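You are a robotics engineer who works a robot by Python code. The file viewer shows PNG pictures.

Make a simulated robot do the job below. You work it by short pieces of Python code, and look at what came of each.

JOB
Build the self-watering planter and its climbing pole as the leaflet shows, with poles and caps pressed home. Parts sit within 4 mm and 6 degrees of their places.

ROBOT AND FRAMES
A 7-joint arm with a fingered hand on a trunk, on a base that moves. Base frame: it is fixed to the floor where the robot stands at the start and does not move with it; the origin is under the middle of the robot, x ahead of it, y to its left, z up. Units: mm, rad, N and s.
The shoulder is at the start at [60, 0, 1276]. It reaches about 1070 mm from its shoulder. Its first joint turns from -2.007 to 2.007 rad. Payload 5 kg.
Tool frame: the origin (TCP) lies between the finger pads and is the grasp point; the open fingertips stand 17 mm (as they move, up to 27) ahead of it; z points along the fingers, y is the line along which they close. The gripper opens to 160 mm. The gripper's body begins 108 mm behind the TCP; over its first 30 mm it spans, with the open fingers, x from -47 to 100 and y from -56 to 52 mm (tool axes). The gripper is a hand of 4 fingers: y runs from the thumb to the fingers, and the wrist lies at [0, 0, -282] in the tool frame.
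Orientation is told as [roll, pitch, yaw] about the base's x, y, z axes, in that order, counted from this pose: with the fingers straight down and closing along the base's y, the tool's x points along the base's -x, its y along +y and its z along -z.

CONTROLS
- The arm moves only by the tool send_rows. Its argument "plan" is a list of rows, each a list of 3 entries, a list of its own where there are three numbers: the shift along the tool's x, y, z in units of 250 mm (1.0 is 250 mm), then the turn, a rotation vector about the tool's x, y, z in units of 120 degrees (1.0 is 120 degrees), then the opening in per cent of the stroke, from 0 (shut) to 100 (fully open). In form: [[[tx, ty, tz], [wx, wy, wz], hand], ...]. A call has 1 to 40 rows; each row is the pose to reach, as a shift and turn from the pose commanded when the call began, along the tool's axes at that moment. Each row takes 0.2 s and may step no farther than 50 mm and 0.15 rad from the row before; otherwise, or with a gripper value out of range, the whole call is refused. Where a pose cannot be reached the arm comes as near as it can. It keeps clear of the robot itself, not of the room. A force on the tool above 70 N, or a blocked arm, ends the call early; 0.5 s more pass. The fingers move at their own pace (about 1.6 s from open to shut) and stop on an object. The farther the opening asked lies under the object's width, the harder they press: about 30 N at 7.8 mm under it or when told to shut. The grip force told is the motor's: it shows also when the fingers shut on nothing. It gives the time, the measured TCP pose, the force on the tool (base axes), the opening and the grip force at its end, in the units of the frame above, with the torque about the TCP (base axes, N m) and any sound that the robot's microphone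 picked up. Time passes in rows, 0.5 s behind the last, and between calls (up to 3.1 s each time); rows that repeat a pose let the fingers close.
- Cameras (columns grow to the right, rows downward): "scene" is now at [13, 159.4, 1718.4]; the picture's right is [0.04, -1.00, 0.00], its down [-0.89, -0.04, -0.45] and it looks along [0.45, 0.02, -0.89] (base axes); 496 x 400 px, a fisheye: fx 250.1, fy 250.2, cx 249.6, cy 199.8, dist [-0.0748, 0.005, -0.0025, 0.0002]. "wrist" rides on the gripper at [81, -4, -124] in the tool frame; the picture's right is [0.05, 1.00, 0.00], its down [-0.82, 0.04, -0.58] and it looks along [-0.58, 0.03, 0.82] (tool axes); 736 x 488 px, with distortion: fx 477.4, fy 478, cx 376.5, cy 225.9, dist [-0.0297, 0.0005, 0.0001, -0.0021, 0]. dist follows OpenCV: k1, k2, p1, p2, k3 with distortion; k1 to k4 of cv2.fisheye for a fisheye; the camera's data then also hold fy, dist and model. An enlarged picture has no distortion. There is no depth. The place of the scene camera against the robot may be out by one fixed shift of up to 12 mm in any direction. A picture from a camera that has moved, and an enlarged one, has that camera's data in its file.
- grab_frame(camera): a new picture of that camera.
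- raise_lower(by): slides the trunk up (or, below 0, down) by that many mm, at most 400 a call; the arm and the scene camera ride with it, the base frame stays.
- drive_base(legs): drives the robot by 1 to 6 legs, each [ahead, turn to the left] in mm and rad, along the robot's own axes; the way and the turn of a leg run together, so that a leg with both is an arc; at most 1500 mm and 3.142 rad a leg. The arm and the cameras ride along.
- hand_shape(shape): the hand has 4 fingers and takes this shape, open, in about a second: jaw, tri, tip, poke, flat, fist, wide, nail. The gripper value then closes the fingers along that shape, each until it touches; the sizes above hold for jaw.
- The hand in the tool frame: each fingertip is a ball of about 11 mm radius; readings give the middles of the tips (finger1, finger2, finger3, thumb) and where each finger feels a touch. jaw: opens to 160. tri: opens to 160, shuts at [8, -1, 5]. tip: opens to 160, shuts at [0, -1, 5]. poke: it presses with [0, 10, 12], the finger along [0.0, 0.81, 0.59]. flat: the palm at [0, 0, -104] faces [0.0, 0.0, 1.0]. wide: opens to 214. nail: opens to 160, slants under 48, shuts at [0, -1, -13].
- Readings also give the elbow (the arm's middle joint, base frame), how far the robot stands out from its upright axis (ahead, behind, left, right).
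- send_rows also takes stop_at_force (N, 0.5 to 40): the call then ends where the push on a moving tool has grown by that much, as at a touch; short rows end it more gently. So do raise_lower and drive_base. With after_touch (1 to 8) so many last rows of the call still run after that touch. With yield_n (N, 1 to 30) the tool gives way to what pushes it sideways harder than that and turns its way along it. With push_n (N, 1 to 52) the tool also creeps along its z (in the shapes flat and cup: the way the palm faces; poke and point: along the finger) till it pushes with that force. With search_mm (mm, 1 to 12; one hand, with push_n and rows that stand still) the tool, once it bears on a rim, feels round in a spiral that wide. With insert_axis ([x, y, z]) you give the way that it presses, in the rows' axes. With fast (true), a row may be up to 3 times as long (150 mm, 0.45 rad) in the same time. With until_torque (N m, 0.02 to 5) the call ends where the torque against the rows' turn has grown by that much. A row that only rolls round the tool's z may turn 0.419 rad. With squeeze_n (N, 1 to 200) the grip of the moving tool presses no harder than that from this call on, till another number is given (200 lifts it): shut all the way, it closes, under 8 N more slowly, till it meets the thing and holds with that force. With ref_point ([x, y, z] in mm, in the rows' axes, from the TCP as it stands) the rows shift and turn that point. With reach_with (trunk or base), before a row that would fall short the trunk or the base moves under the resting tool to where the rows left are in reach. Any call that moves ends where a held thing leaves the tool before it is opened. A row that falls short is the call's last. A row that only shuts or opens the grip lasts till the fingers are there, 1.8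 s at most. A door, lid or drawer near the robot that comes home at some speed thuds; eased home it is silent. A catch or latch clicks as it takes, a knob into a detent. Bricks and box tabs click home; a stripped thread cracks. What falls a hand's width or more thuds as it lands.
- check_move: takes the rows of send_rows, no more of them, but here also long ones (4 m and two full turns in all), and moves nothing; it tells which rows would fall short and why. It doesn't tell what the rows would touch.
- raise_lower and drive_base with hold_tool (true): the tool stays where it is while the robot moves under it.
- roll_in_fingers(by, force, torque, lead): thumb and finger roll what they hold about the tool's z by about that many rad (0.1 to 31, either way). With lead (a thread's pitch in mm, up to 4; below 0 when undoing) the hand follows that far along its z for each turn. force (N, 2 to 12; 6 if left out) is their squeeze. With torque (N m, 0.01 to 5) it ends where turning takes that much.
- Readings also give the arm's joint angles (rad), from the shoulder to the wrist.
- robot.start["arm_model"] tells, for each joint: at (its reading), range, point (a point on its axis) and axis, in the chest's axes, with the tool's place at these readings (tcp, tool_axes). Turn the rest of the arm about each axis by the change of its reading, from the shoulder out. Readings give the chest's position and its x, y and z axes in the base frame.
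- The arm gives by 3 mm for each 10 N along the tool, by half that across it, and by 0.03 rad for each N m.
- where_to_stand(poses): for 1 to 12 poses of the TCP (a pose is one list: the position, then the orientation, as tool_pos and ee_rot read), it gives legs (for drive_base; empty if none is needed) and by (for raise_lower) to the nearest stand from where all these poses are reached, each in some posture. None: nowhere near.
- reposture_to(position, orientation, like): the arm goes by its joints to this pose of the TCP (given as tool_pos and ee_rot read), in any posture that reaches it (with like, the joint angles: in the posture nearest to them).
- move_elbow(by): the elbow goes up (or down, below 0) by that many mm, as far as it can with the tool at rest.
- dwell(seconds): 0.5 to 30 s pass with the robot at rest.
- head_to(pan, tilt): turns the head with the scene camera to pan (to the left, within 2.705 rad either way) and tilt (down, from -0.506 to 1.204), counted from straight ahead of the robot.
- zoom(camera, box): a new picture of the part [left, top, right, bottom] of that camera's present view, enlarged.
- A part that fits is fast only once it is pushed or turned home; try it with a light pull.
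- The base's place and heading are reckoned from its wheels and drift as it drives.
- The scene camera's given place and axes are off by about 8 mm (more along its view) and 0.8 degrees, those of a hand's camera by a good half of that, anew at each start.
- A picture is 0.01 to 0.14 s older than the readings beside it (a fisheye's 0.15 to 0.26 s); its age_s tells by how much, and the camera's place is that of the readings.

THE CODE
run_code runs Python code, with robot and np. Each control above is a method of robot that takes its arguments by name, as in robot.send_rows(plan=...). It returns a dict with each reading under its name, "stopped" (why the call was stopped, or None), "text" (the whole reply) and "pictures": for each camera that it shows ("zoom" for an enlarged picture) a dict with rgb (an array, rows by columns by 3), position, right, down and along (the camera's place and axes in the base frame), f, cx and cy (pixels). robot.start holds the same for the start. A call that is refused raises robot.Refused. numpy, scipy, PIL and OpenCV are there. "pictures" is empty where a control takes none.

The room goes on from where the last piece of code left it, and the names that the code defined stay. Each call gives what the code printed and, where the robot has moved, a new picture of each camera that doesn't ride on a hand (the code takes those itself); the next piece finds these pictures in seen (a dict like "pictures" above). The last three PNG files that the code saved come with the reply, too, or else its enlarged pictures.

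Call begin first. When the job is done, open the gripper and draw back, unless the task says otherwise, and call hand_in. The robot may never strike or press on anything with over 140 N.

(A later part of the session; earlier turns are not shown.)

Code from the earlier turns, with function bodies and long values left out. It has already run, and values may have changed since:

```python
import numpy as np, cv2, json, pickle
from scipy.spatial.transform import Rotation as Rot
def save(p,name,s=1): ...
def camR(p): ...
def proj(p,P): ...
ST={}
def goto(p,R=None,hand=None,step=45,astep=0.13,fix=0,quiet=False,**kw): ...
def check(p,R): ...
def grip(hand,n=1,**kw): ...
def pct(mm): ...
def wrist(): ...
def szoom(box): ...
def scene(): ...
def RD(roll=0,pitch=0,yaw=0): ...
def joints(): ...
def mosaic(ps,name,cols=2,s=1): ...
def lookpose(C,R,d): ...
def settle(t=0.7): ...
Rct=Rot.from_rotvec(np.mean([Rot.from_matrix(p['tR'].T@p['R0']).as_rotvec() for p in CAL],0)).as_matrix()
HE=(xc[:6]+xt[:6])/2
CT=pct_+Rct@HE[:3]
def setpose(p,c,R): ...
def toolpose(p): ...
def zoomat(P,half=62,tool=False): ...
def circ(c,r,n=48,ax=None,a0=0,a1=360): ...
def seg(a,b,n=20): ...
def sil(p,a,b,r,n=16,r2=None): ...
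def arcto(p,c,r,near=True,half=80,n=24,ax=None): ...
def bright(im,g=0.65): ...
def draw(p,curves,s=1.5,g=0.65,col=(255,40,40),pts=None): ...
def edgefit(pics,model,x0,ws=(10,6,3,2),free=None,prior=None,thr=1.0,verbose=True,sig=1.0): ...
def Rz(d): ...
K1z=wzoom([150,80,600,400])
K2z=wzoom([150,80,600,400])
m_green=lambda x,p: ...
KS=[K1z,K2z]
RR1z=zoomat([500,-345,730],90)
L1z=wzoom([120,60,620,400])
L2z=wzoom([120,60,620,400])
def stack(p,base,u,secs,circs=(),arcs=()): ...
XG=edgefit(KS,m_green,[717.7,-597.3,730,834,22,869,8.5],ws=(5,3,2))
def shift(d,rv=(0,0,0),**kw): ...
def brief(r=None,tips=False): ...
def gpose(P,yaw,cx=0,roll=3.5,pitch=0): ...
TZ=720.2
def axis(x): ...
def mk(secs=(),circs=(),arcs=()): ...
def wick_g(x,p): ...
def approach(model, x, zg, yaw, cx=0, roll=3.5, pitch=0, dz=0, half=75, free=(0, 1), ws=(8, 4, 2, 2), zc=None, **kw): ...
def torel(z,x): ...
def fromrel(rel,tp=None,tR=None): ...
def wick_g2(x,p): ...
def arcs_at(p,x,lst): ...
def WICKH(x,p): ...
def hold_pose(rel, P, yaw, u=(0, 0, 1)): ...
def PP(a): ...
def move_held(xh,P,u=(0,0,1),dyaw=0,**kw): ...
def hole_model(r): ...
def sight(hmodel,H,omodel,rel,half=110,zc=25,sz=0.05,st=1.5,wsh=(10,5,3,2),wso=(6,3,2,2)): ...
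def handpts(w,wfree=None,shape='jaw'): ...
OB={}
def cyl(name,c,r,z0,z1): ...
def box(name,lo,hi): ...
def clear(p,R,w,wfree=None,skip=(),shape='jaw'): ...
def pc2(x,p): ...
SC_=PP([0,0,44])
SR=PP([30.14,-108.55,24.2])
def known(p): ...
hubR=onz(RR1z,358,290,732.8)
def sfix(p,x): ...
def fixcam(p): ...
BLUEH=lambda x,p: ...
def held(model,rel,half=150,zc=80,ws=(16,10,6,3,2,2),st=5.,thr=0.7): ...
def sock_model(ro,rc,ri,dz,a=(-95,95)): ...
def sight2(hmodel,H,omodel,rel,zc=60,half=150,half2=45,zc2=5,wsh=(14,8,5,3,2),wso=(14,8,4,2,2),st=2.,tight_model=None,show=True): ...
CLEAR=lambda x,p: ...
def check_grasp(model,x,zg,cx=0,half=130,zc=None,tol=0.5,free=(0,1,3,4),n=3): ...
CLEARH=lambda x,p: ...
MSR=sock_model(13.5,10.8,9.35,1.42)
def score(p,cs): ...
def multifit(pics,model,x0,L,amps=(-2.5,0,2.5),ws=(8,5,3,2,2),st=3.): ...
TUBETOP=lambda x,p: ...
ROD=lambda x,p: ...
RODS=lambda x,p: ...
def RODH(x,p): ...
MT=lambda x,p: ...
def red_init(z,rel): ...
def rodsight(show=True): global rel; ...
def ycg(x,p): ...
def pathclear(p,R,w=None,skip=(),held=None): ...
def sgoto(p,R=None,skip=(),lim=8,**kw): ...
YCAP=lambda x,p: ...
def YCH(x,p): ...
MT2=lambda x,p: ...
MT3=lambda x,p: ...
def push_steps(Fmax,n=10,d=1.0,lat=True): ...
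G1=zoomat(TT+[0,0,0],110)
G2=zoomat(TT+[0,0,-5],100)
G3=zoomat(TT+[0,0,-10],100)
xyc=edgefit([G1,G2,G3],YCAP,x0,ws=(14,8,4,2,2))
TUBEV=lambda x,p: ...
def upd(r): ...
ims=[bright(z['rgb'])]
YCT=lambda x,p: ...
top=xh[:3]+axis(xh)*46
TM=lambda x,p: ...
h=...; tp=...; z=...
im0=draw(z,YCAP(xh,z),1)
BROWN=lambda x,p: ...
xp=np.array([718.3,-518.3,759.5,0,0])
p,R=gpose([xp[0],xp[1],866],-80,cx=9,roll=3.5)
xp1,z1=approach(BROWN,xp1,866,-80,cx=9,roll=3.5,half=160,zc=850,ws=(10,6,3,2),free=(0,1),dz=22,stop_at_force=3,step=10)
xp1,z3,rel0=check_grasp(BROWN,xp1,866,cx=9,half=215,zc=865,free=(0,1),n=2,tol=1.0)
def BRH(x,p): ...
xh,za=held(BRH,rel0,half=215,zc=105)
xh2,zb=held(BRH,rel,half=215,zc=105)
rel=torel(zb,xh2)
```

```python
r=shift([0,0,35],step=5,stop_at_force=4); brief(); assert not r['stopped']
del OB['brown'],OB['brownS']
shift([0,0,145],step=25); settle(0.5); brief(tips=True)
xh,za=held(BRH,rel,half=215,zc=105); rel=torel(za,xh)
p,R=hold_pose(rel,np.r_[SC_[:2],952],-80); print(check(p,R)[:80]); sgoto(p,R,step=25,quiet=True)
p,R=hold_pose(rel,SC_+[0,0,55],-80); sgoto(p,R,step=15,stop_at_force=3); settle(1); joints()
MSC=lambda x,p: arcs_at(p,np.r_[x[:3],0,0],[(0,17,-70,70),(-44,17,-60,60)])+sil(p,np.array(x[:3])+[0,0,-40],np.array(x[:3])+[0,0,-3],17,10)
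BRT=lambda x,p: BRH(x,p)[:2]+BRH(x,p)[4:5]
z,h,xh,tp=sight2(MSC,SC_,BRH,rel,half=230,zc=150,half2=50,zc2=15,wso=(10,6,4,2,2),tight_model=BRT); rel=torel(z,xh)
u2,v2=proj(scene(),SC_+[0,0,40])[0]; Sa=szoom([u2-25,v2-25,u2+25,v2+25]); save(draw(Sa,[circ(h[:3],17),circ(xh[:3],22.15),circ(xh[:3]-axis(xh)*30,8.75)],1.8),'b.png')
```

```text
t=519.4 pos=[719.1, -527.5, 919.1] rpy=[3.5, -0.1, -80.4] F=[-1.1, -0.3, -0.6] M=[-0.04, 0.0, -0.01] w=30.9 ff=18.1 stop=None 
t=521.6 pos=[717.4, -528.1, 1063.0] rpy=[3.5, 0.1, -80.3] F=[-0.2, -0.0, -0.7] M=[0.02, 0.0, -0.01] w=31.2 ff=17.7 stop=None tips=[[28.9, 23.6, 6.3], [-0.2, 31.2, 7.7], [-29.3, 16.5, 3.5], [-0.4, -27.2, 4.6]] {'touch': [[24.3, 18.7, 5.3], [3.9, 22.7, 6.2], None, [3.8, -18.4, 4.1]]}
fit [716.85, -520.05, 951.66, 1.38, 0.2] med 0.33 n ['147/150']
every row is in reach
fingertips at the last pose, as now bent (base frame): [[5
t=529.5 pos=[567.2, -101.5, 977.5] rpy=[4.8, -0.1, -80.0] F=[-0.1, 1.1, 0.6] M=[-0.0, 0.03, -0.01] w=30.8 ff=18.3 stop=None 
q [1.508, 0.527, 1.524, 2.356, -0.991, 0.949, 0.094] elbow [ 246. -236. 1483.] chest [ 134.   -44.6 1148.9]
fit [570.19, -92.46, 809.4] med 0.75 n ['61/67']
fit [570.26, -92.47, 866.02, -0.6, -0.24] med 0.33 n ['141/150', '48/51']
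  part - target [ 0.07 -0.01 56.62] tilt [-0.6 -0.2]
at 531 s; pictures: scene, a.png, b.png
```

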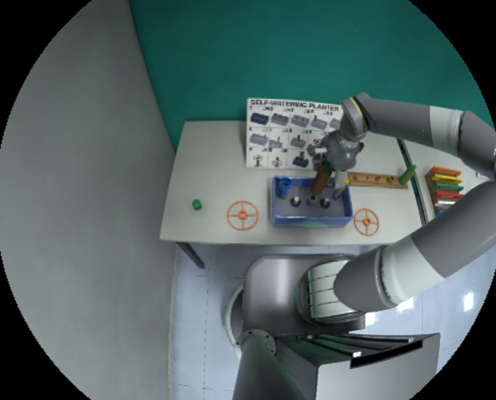

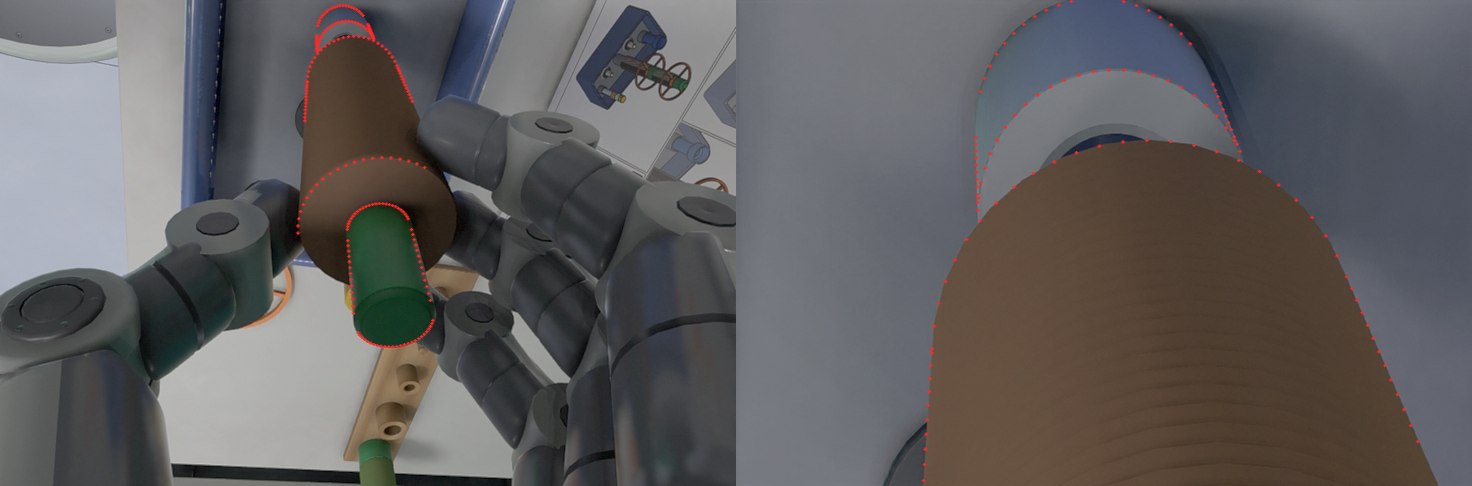

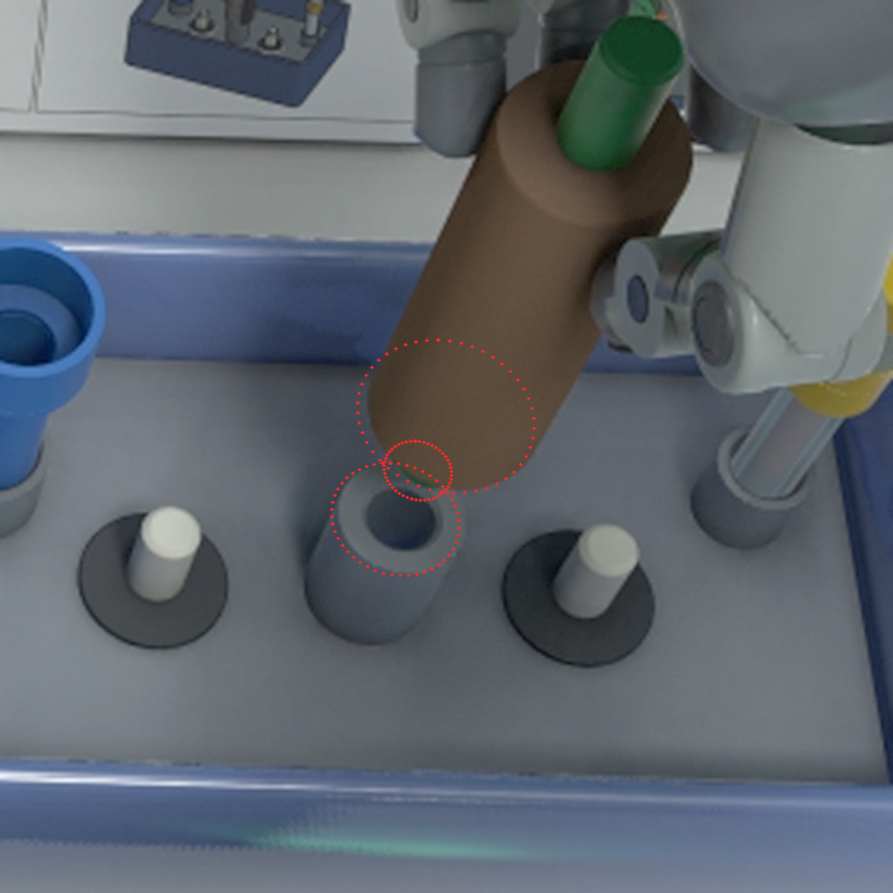

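```python
move_held(xh,h[:3]+[0,0,35],tp=tp,step=5,stop_at_force=3); settle(0.7)
MSC2=lambda x,p: arcs_at(p,np.r_[x[:3],0,0],[(0,17,-45,45),(-44,17,-70,70)])+sil(p,np.array(x[:3])+[0,0,-42],np.array(x[:3])+[0,0,-15],17,10)
z,h,xh,tp=sight2(MSC2,h[:3],BRH,rel,half=230,zc=130,half2=50,zc2=0,wso=(10,6,4,2,2),tight_model=BRT); rel=torel(z,xh)
Sa=szoom([u2-25,v2-25,u2+25,v2+25]); save(draw(Sa,[circ(h[:3],17),circ(xh[:3],22.15),circ(xh[:3]-axis(xh)*27,8.75)],1.5),'b.png')
```

```text
fit [569.81, -91.65, 809.4] med 0.34 n ['49/62']
fit [569.35, -90.35, 843.25, -0.13, -0.24] med 0.33 n ['145/150', '50/51']
  part - target [-0.46  1.3  33.85] tilt [-0.1 -0.2]
at 533 s; pictures: scene, a.png, b.png
```

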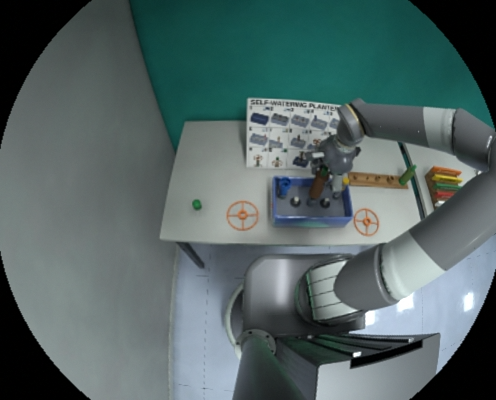

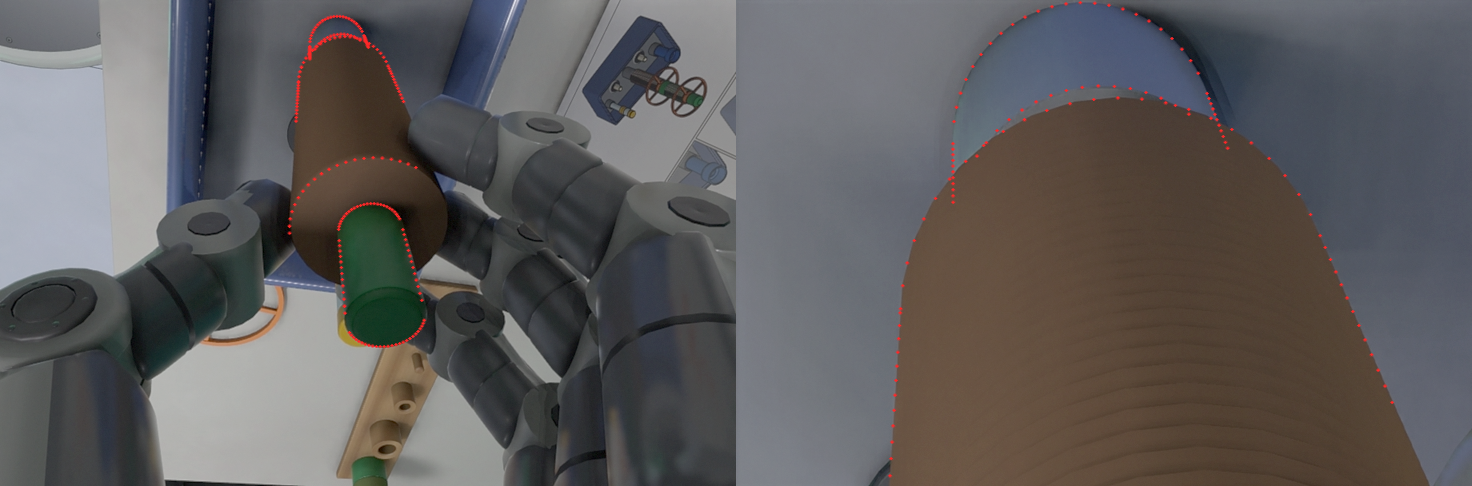

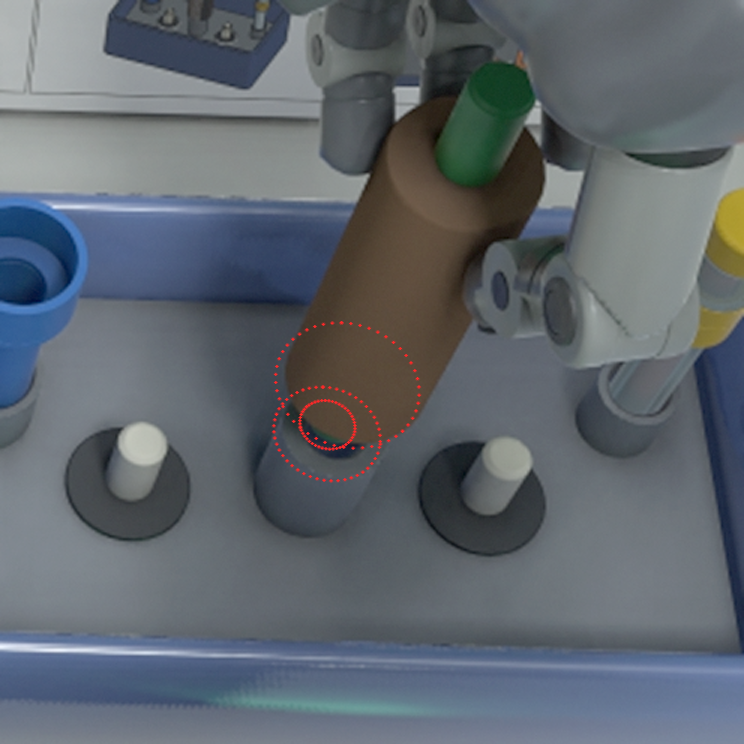

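```python
def anchor(S,curvefun,ws=(6,3,2,2)):
    Rc=camR(S)
    x=edgefit([S],lambda x,p:[c+Rc[:,0]*x[0]+Rc[:,1]*x[1] for c in curvefun(p)],[0,0],ws=ws,thr=0.5,verbose=False)
    print('  scene offset',x.round(2)); return setpose(dict(S),S['position']-Rc[:,0]*x[0]-Rc[:,1]*x[1],Rc)
def sockS(p): return arcs_at(p,np.r_[h[:3],0,0],[(0,17,-70,70),(-44,17,-80,80)])+sil(p,h[:3]+[0,0,-42],h[:3]+[0,0,-5],17,12)
Sb=anchor(Sa,sockS)
def BRS(x,p):
    b=np.array(x[:3]);u=axis(x)
    return sil(p,b+u*3,b+u*65,22.15,14)+sil(p,b+u*127,b+u*155,8.75,8)+arcs_at(p,x,[(0,22.15,-80,80),(123.5,8.75,-75,75),(158,8.72,105,255)])
xj=edgefit([z,Sb],lambda x,p:BRS(x,p) if p is Sb else BRH(x,p),xh,ws=(6,4,2,2),thr=0.5)
print('part - target',xj[:3]-h[:3])
mosaic([draw(z,BRH(xj,z),1),draw(Sb,BRS(xj,Sb)+sockS(Sb),1)],'a.png',2,1.2)
```

```text
scene offset [ 2.27 -0.59]
fit [569.31, -90.41, 843.71, -0.17, -0.11] med 0.59 n ['144/150', '115/127']
part - target [-0.5   1.24 34.31]
at 533 s; pictures: a.png
```

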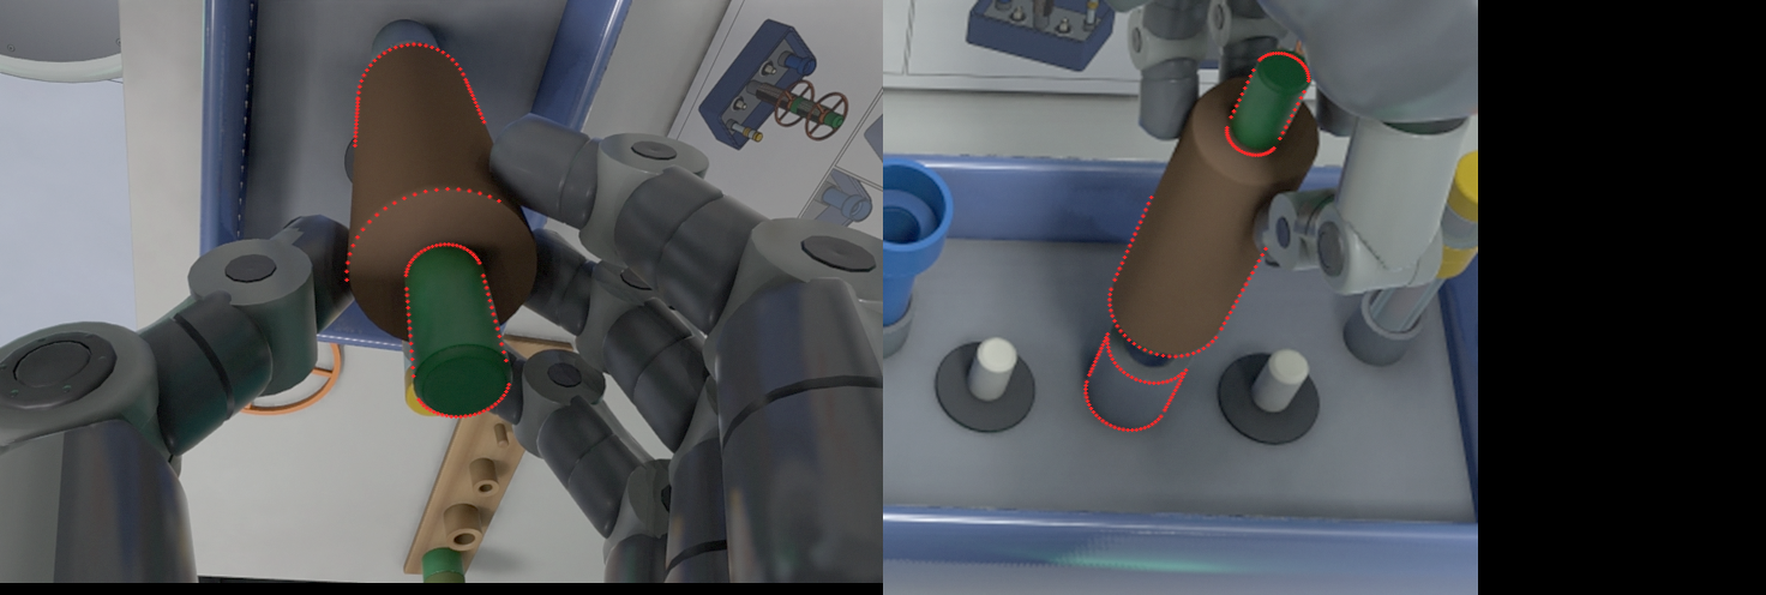

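```python
rel=torel(z,xj)
shift([0.4,-1.1,-2]); settle(0.5)
z,h,xh,tp=sight2(MSC2,h[:3],BRH,rel,half=230,zc=130,half2=50,zc2=0,wso=(10,6,4,2,2),tight_model=BRT,show=False); rel=torel(z,xh)
z0=ST['p'][2]; gap=xh[2]-h[2]
r=shift(np.r_[(h[:3]-xh[:3])[:2],-5],step=2,stop_at_force=4)
if not r['stopped']: r=shift([0,0,-gap+3],step=2,stop_at_force=4)
settle(0.6); brief(tips=True); print('gap now',gap-(z0-ST['p'][2]))
xh,za=held(BRH,rel,half=215,zc=105,ws=(8,4,2,2))
Sa=szoom([u2-25,v2-25,u2+25,v2+25]); mosaic([draw(za,BRH(xh,za),1),bright(Sa['rgb'])],'a.png',2,1.2)
```

```text
fit [570.09, -92.0, 809.4] med 0.35 n ['54/62']
fit [569.59, -91.58, 841.57, -0.19, -0.14] med 0.38 n ['148/150', '49/51']
  part - target [-0.49  0.42 32.17] tilt [-0.2 -0.1]
   >> t 538.3 {'heard': 'snap'}
t=538.3 pos=[566.8, -101.9, 922.5] rpy=[4.1, 0.1, -79.9] F=[-1.2, -1.4, 2.1] M=[-0.03, 0.02, 0.04] w=30.5 ff=17.9 stop=stopped in row 15: the force on the tool changed by as much as was asked; the commanded pose now lies on the row's line, as far along as the tool got {'heard': 'snap'}
t=538.9 pos=[566.8, -101.9, 922.5] rpy=[4.1, 0.1, -79.9] F=[-1.0, -0.6, 0.9] M=[-0.01, 0.06, 0.04] w=30.5 ff=18.4 stop=None tips=[[29.9, 24.1, 5.1], [-0.3, 30.3, 6.6], [-29.3, 16.5, 3.5], [-0.1, -27.8, 4.5]] {'touch': [[24.1, 18.5, 5.3], [1.8, 22.8, 5.9], None, [4.6, -19.5, 4.9]]}
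gap now 0.6682824548234976
fit [568.94, -92.19, 811.29, 0.18, -0.22] med 0.28 n ['144/150']
at 539 s; pictures: scene, a.png
```

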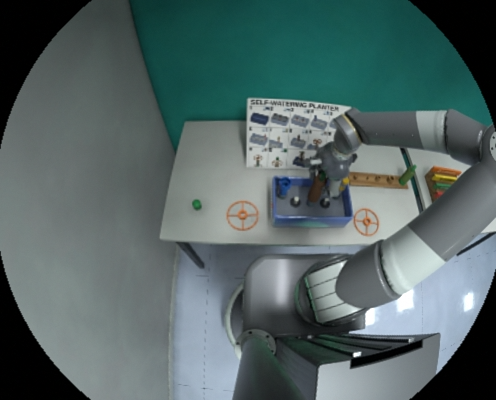

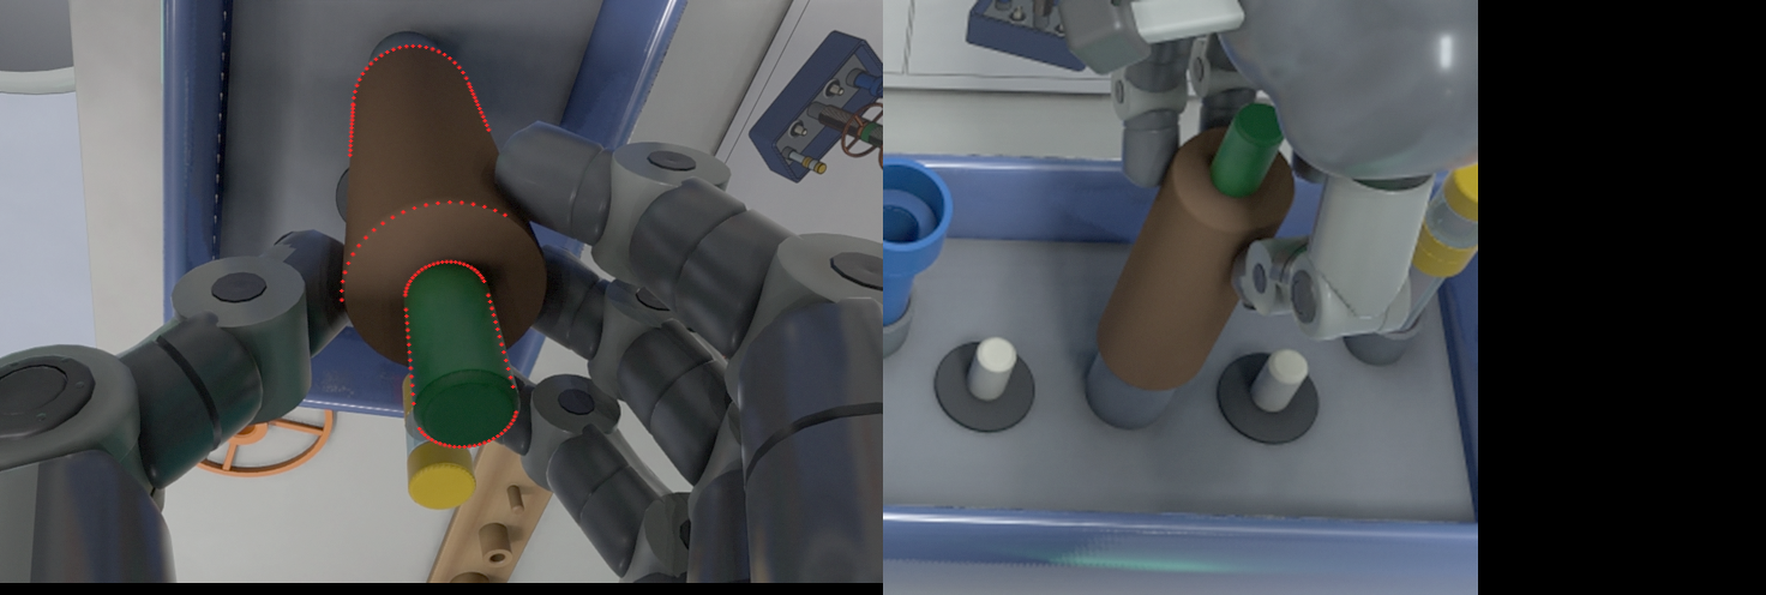

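```python
def push_steps(Fmax,n=10,d=1.0):
    for i in range(n):
        shift([0,0,-d]); settle(0.5); brief()
        if ST['r']['mean force'][2]>Fmax: return i+1
    return n
k=push_steps(8,n=5)
shift([0,0,k*1.0+0.3]); settle(0.5); brief()
grip(pct(64),n=2); settle(0.5); brief()
mosaic([cv2.resize(i[20:200,240:420],None,fx=2.7,fy=2.7,interpolation=cv2.INTER_CUBIC) for i in ims]+[cv2.resize(i[170:350,290:470],None,fx=2.7,fy=2.7,interpolation=cv2.INTER_CUBIC) for i in ims],'a.png',3)
```

```text
t=539.8 pos=[566.8, -101.9, 922.4] rpy=[4.1, 0.1, -79.9] F=[-0.6, -0.6, 2.8] M=[0.02, 0.05, -0.02] w=30.5 ff=18.2 stop=None 
t=540.7 pos=[566.8, -101.9, 922.2] rpy=[4.1, 0.2, -80.0] F=[-0.7, -0.4, 5.9] M=[-0.0, 0.06, 0.02] w=30.5 ff=18.0 stop=None 
t=541.5 pos=[566.8, -101.9, 922.2] rpy=[4.1, 0.2, -80.0] F=[-0.8, -0.8, 6.1] M=[0.02, 0.05, -0.01] w=30.5 ff=17.5 stop=None 
t=542.3 pos=[566.8, -101.9, 922.0] rpy=[4.1, 0.2, -80.0] F=[-0.6, -0.8, 9.2] M=[0.06, 0.05, 0.0] w=30.6 ff=18.0 stop=None 
t=543.3 pos=[566.8, -101.9, 922.5] rpy=[4.1, 0.1, -80.0] F=[-0.3, -0.2, 0.3] M=[-0.04, 0.01, -0.02] w=30.5 ff=18.0 stop=None 
t=544.9 pos=[566.9, -102.1, 922.3] rpy=[4.2, -0.1, -79.8] F=[-0.1, -0.0, 0.4] M=[0.01, -0.01, 0.01] w=63.6 ff=0.1 stop=None tips=[[29.9, 42.0, 6.6], [-0.1, 43.4, 6.2], [-30.2, 42.4, 5.6], [-0.4, -44.2, 4.1]] 
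t=545.4 pos=[566.9, -102.1, 922.3] rpy=[4.2, -0.1, -79.8] F=[0.1, 0.1, 0.1] M=[0.0, 0.0, 0.01] w=63.6 ff=0.1 stop=None
at 545 s; pictures: scene, a.png
```

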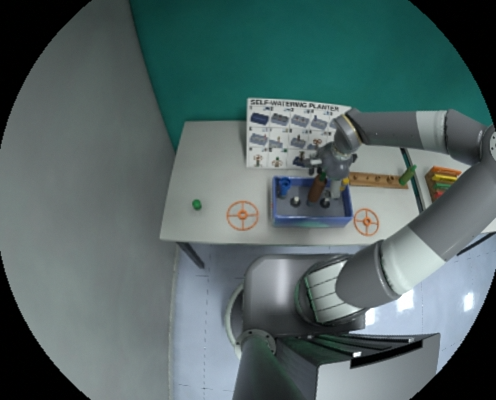

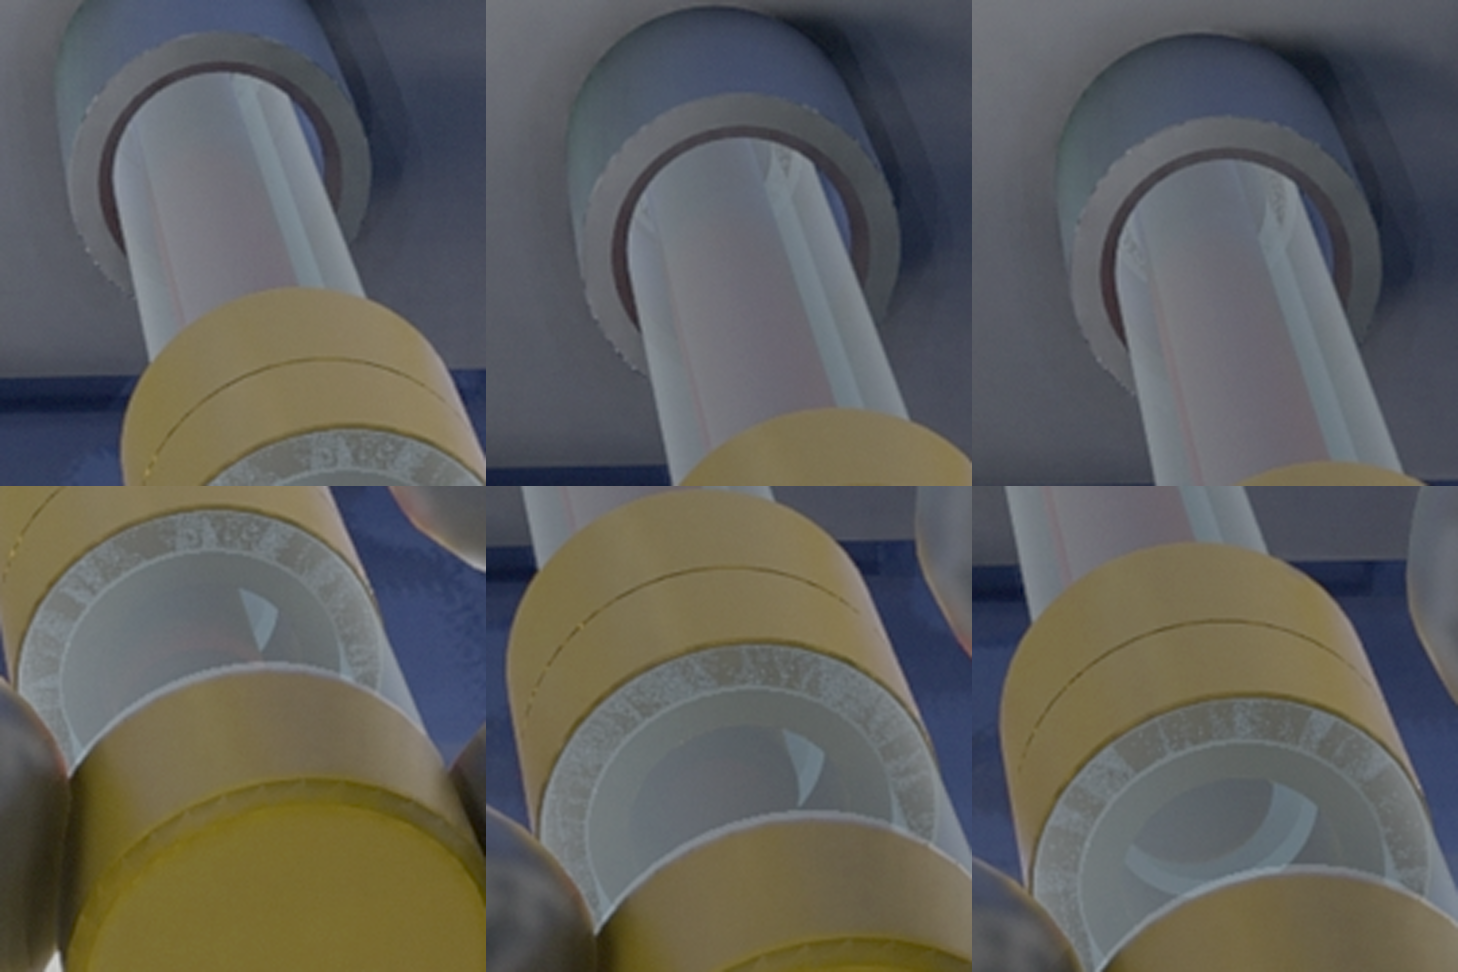

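```python
shift([0,0,75],step=15,stop_at_force=3); settle(0.6); brief()
cyl('pole1',[569.3,-92.3],22.2,809,933.5); cyl('pole1S',[569.3,-92.3],9,933,969)
B1=zoomat([569.3,-92.3,910],150)
sgoto([569,-92,1050],RD(0,0,-40),hand=100,quiet=True)
R=RD(0,10,0); p=lookpose([569,-92,900],R,290); print(p,pathclear(p,R),check(p,R)[:60]); sgoto(p,R,quiet=True); settle(); B2=zoomat([569.3,-92.3,900],130); B2w=wrist()
XP1=edgefit([B1,B2],BROWN,np.r_[569.3,-92.3,810,0,0],ws=(8,4,2,2))
def ring_g(x,p):
    c=np.array(x[:3]);R=Rz(x[3]);cs=[]
    cs+=[arcto(p,c+[0,0,x[4]],x[5],False,80,40),arcto(p,c+[0,0,x[4]],x[6],True,80,40),circ(c+[0,0,x[7]],x[8],36),circ(c+[0,0,x[7]],x[9],36)]
    for k in range(4):
        Rk=Rz(x[3]+90*k)
        for s in(1,-1):
            if (Rk.T@(p['position']-c))[1]*s<15: cs.append(seg(c+Rk@[22,s*x[10],x[11]],c+Rk@[50,s*x[10],x[11]],10))
    return cs
RGL=edgefit([L1z,L2z],ring_g,[529.55,164.77,TZ,2.5,4.5,59.5,55,12.6,17,10.7,2,4.5],ws=(6,4,2,2),free=[0,1,3,4,5,6,7,8,9,10])
RGR=RGL.copy(); RGR[:2]=hubR[:2]; RGR[3]=-5
RGR=edgefit([RR1z],ring_g,RGR,ws=(14,8,4,2,2),free=[0,1,3])
mosaic([draw(B1,BROWN(XP1,B1),1),draw(B2,BROWN(XP1,B2),1),draw(L2z,ring_g(RGL,L2z),2.2)[200:686,:736],draw(RR1z,ring_g(RGR,RR1z),1)],'a.png')
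```

```text
t=549.4 pos=[566.8, -101.6, 998.4] rpy=[4.2, -0.1, -79.8] F=[-0.1, -0.1, -0.3] M=[-0.03, 0.01, -0.01] w=63.6 ff=0.0 stop=None 
[ 503.71  -96.24 1026.07] ('pole1S', 77.2) every row is in reach
fingertips at the last pose, as now be
fit [568.99, -90.97, 813.24, -0.14, 0.04] med 0.49 n ['105/136', '135/136']
Traceback (most recent call last):
  File "code102", line 16, in <module>
    RGL=edgefit([L1z,L2z],ring_g,[529.55,164.77,TZ,2.5,4.5,59.5,55,12.6,17,10.7,2,4.5],ws=(6,4,2,2),free=[0,1,3,4,5,6,7,8,9,10])
ValueError: operands could not be broadcast together with shapes (200,2) (222,2)
at 553 s; pictures: scene, 836_zoom.png, 841_zoom.png
```

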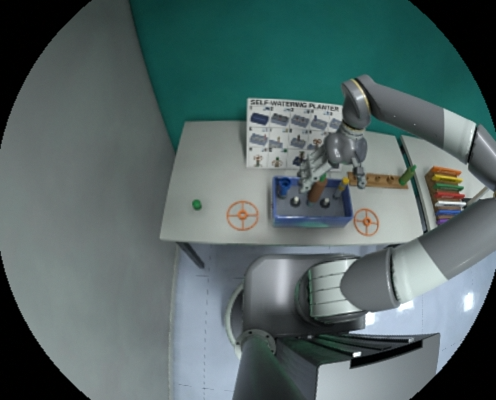

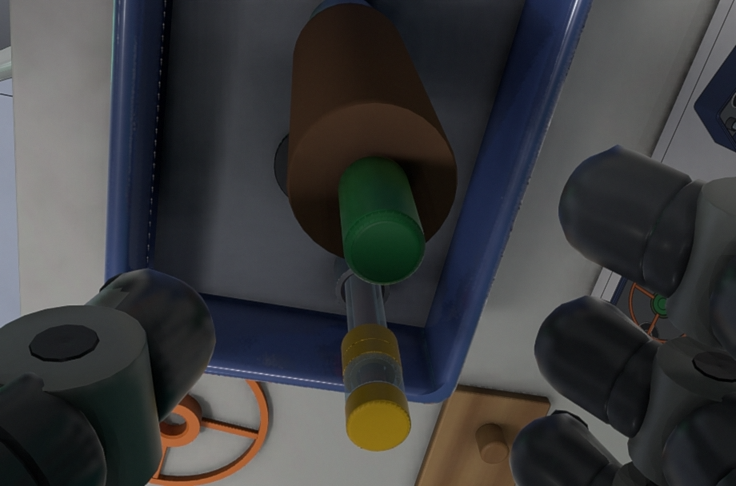

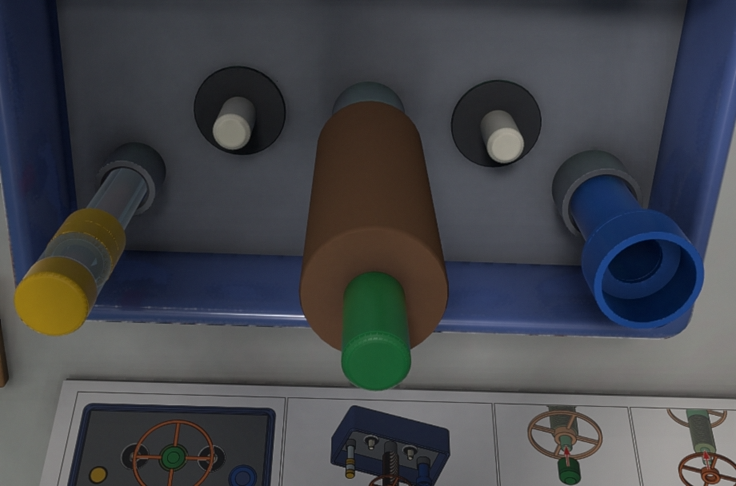

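```python
dx=np.array([1.2,0,0]); CT=CT+dx; HE[:3]+=Rct.T@dx; MID=np.array([0,0.3,4.8])
for q in (B1,B2,L1z,L2z,RR1z,G1,G2,G3,K1z,K2z): fixcam(q)
XP1=edgefit([B1,B2],BROWN,XP1,ws=(8,4,2,2))
edgefit([G1,G2,G3],YCAP,xyc,ws=(14,8,4,2,2))
XG=edgefit(KS,m_green,XG,ws=(5,3,2))
def ring_g(x,p):
    c=np.array(x[:3]);cs=[]
    cs+=[arcto(p,c+[0,0,x[4]],x[5],False,80,40),arcto(p,c+[0,0,x[4]],x[6],True,80,40),circ(c+[0,0,x[7]],x[8],36),circ(c+[0,0,x[7]],x[9],36)]
    for k in range(4):
        Rk=Rz(x[3]+90*k)
        for s in(1,-1): cs.append(seg(c+Rk@[24,s*x[10],x[11]],c+Rk@[50,s*x[10],x[11]],10))
    return cs
RGL=edgefit([L1z,L2z],ring_g,[528.6,164.77,TZ,2.5,4.5,59.5,55,12.6,17,10.7,2,4.5],ws=(6,4,2,2),free=[0,1,3,4,5,6,7,8,9,10])
RGR=RGL.copy(); RGR[:2]=hubR[:2]-[1,0]; RGR[3]=-5
RGR=edgefit([RR1z],ring_g,RGR,ws=(14,8,4,2,2),free=[0,1,3])
mosaic([draw(L1z,ring_g(RGL,L1z),2.2)[280:766,:736],draw(L2z,ring_g(RGL,L2z),2.2)[240:726,:736],draw(RR1z,ring_g(RGR,RR1z),1),draw(B1,BROWN(XP1,B1),1)],'a.png')
```

```text
fit [568.54, -90.92, 811.25, 0.07, 0.04] med 0.52 n ['129/136', '136/136']
fit [601.7, -197.54, 841.14, 2.75, 0.92] med 0.7 n ['112/136', '123/136', '125/136']
fit [718.04, -598.25, 728.98, 834.28, 22.15, 869.61, 8.86] med 0.43 n ['135/136', '135/136']
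fit [528.44, 164.22, 720.2, 3.33, 5.48, 56.07, 56.02, 12.65, 18.01, 9.5, 2.22, 4.5] med 0.23 n ['244/244', '244/244']
fit [510.22, -347.09, 720.2, -8.05, 5.48, 56.07, 56.02, 12.65, 18.01, 9.5, 2.22, 4.5] med 0.46 n ['232/244']
at 553 s; pictures: a.png
```

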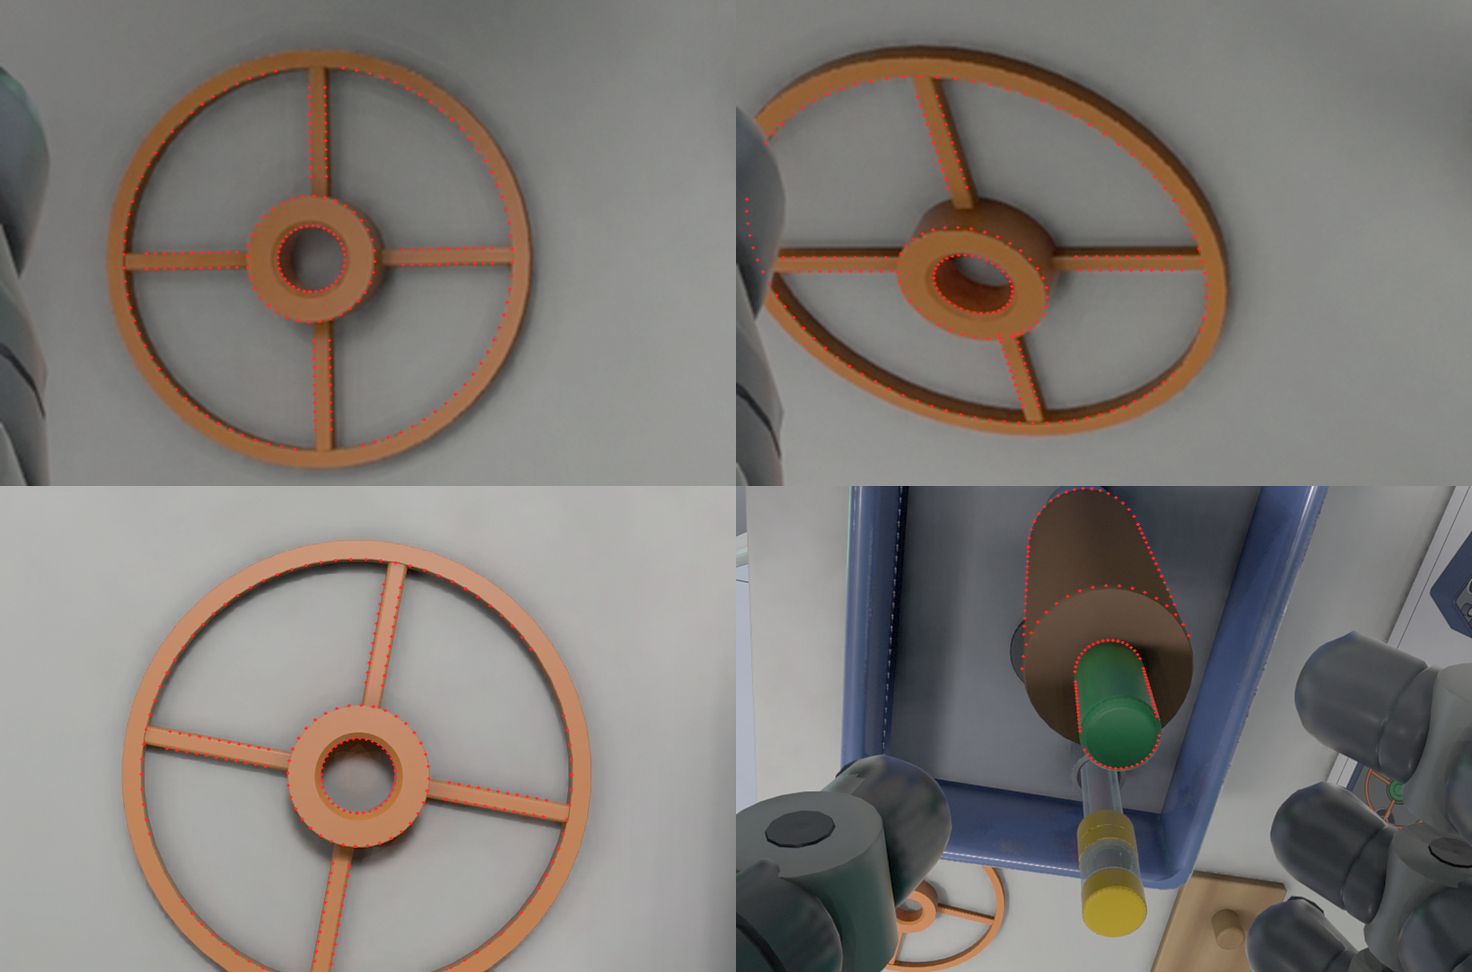

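```python
def ringR(x): return Rot.from_euler('xyz',[x[3],x[4],0],degrees=True).as_matrix()@Rz(x[5])
def RING(x,p,occ=False):
    c=np.array(x[:3]);R=ringR(x);T=lambda a:c+R@np.array(a,float)
    v=R.T@(p['position']-c); a=np.degrees(np.arctan2(v[1],v[0]))
    cs=[circ(T([0,0,5.2]),56,30,R,a-50,a+50),circ(T([0,0,0]),61,30,R,a-40,a+40),circ(T([0,0,5.2]),61,20,R,a+150,a+210),circ(T([0,0,12.6]),18,20,R,a+115,a+245),circ(T([0,0,12.6]),11,24,R,a-80,a+80),circ(T([0,0,11.1]),9.5,16,R,a+120,a+240),circ(T([0,0,0]),18,10,R,a-32,a+32)]
    return cs
def SPOKES(x,p,ks):
    c=np.array(x[:3]);R=ringR(x);cs=[]
    for k,s in ks:
        Rk=R@Rz(90*k); cs.append(seg(c+Rk@[26,s*2.2,4.5],c+Rk@[52,s*2.2,4.5],10))
    return cs
xr=np.array([528.4,164.2,TZ,0,0,3.3])
yaw_g=3.3-45
p,R=gpose([xr[0],xr[1],TZ+11],yaw_g,roll=3.5)
print(clear(p,R,52,shape='tip',skip=('table',)))
sgoto([520,60,1030],RD(0,0,-20),quiet=True); sgoto(p+[0,0,220],R,quiet=True)
upd(robot.hand_shape(shape='tip')); ST['hand']=100; grip(pct(52))
print(check(p,R)[:100])
sgoto(p+[0,0,45],R,step=25); settle(); joints()
Pw=wrist()
RK=lambda x,p: RING(x,p)+SPOKES(x,p,[(1,-1),(2,1)])
xr1=edgefit([Pw],RK,xr,ws=(8,4,2,2),free=[0,1,5]); save(draw(Pw,RK(xr1,Pw),2),'a.png')
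```

```text
[('wallF', 36.4), ('wallL', 36.4)]
t=559.2 pos=[528.1, 165.2, 955.2] rpy=[3.4, 0.4, -41.7] F=[0.0, -0.1, -0.1] M=[-0.01, 0.0, 0.02] w=51.4 ff=0.0 stop=None tips=[[30.0, 124.0, -15.4], [-0.5, 36.5, 6.4], [-30.1, 123.4, -13.2], [-0.7, -39.2, 3.4]] 
every row is in reach
fingertips at the last pose, as now bent (base frame): [[473.0, 445.0, 759.0],
t=561.1 pos=[528.5, 163.4, 782.2] rpy=[3.6, -0.1, -41.7] F=[-0.3, 0.7, -0.6] M=[-0.02, 0.02, 0.01] w=51.6 ff=0.1 stop=None 
q [0.194, 0.838, 0.791, 2.313, -1.567, 0.625, 0.742] elbow [ 503.  -76. 1388.] chest [ 134.   -44.5 1148.7]
fit [528.35, 165.98, 720.2, 0.0, 0.0, 3.24] med 0.54 n ['136/179']
at 562 s; pictures: scene, a.png
```

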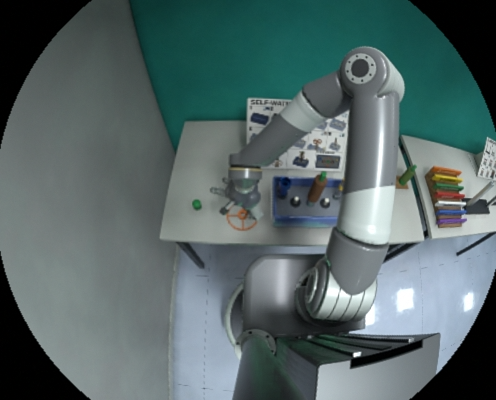

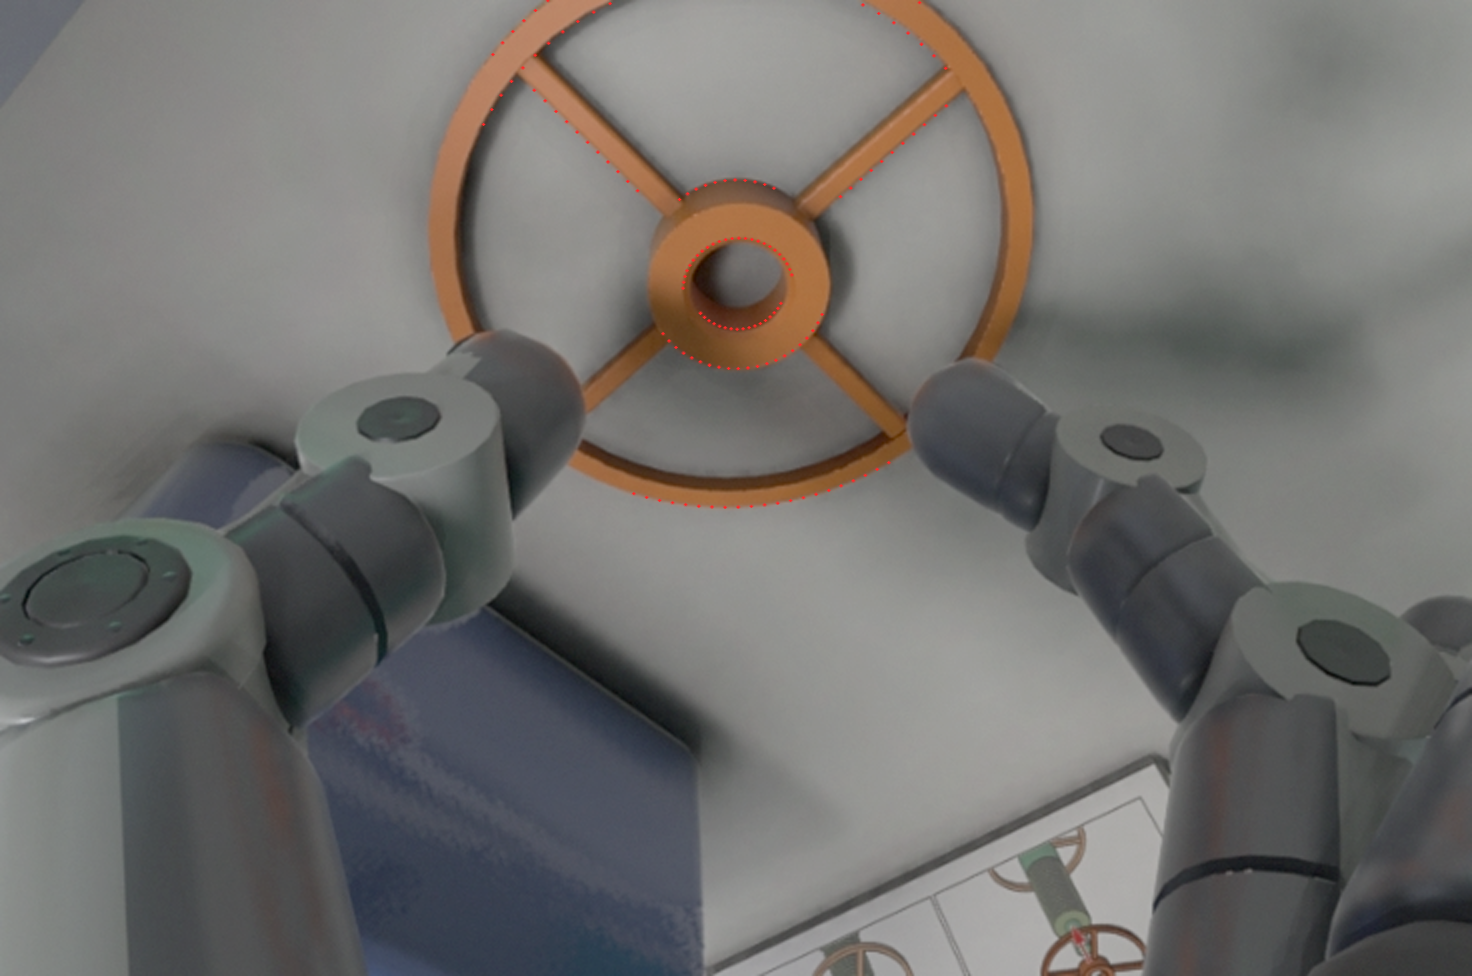

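```python
def ring_app(x,dz,yaw_g,ks,**kw):
    pw=wrist(); M=lambda x,p: RING(x,p)+SPOKES(x,p,ks)
    x=edgefit([pw],M,x,ws=(8,4,2,2),free=[0,1,5]); tp,tR=toolpose(pw)
    p,R=gpose([x[0],x[1],TZ+11+dz],yaw_g,roll=3.5); print(' err',(p-tp).round(1))
    r=goto(ST['p']+p-tp,R@tR.T@ST['R'],quiet=True,**kw); settle(0.5); brief(); return x,pw
KSP=[(1,-1),(2,1)]
xr1,pw=ring_app(xr1,12,yaw_g,KSP,stop_at_force=3,step=10)
xr1,pw=ring_app(xr1,4,yaw_g,KSP,stop_at_force=3,step=4)
r=shift([0,0,-9],step=1.5,stop_at_force=2.5); settle(0.6); brief(tips=True)
pw=wrist(); xr1=edgefit([pw],RK,xr1,ws=(8,4,2,2),free=[0,1,5]); tp,tR=toolpose(pw); print('hub in tool',tR.T@(xr1[:3]+[0,0,11]-tp))
save(draw(pw,RK(xr1,pw),2),'a.png')
```

```text
fit [528.33, 165.97, 720.2, 0.0, 0.0, 3.21] med 0.54 n ['136/179']
 err [ -1.6   1.4 -34.2]
t=564.1 pos=[529.3, 164.3, 746.1] rpy=[3.6, -0.2, -41.8] F=[0.3, 0.0, 0.4] M=[-0.03, -0.01, -0.03] w=51.6 ff=0.0 stop=None 
fit [529.03, 165.73, 720.2, 0.0, 0.0, 3.37] med 0.43 n ['162/179']
 err [-0.3  0.9 -7.1]
t=565.4 pos=[528.2, 165.1, 740.2] rpy=[3.6, -0.2, -41.8] F=[0.3, -0.8, 1.1] M=[-0.02, -0.0, 0.02] w=51.6 ff=0.1 stop=stopped in row 2: the force on the tool changed by as much as was asked; the commanded pose now lies on the row's line, as far along as the tool got 
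t=565.9 pos=[528.2, 165.1, 740.3] rpy=[3.6, -0.2, -41.8] F=[0.3, 0.7, 0.7] M=[-0.02, 0.05, -0.02] w=51.6 ff=0.0 stop=None 
t=566.8 pos=[528.1, 165.2, 740.1] rpy=[3.6, -0.2, -41.8] F=[-1.0, 0.1, 0.6] M=[-0.02, 0.01, 0.0] w=51.3 ff=0.1 stop=stopped in row 2: the force on the tool changed by as much as was asked; the commanded pose now lies on the row's line, as far along as the tool got 
t=567.4 pos=[528.1, 165.2, 740.2] rpy=[3.6, -0.2, -41.8] F=[0.0, 0.0, 0.7] M=[0.02, 0.03, -0.03] w=51.7 ff=0.0 stop=None tips=[[30.0, 124.0, -15.4], [-0.5, 36.5, 6.4], [-30.1, 123.4, -13.2], [0.4, -38.6, 4.3]] {'touch': [None, None, None, [4.3, -42.5, 18.3]]}
fit [528.1, 165.56, 720.2, 0.0, 0.0, 3.24] med 0.74 n ['165/179']
hub in tool [0.23 0.07 9.78]
at 567 s; pictures: scene, a.png
```

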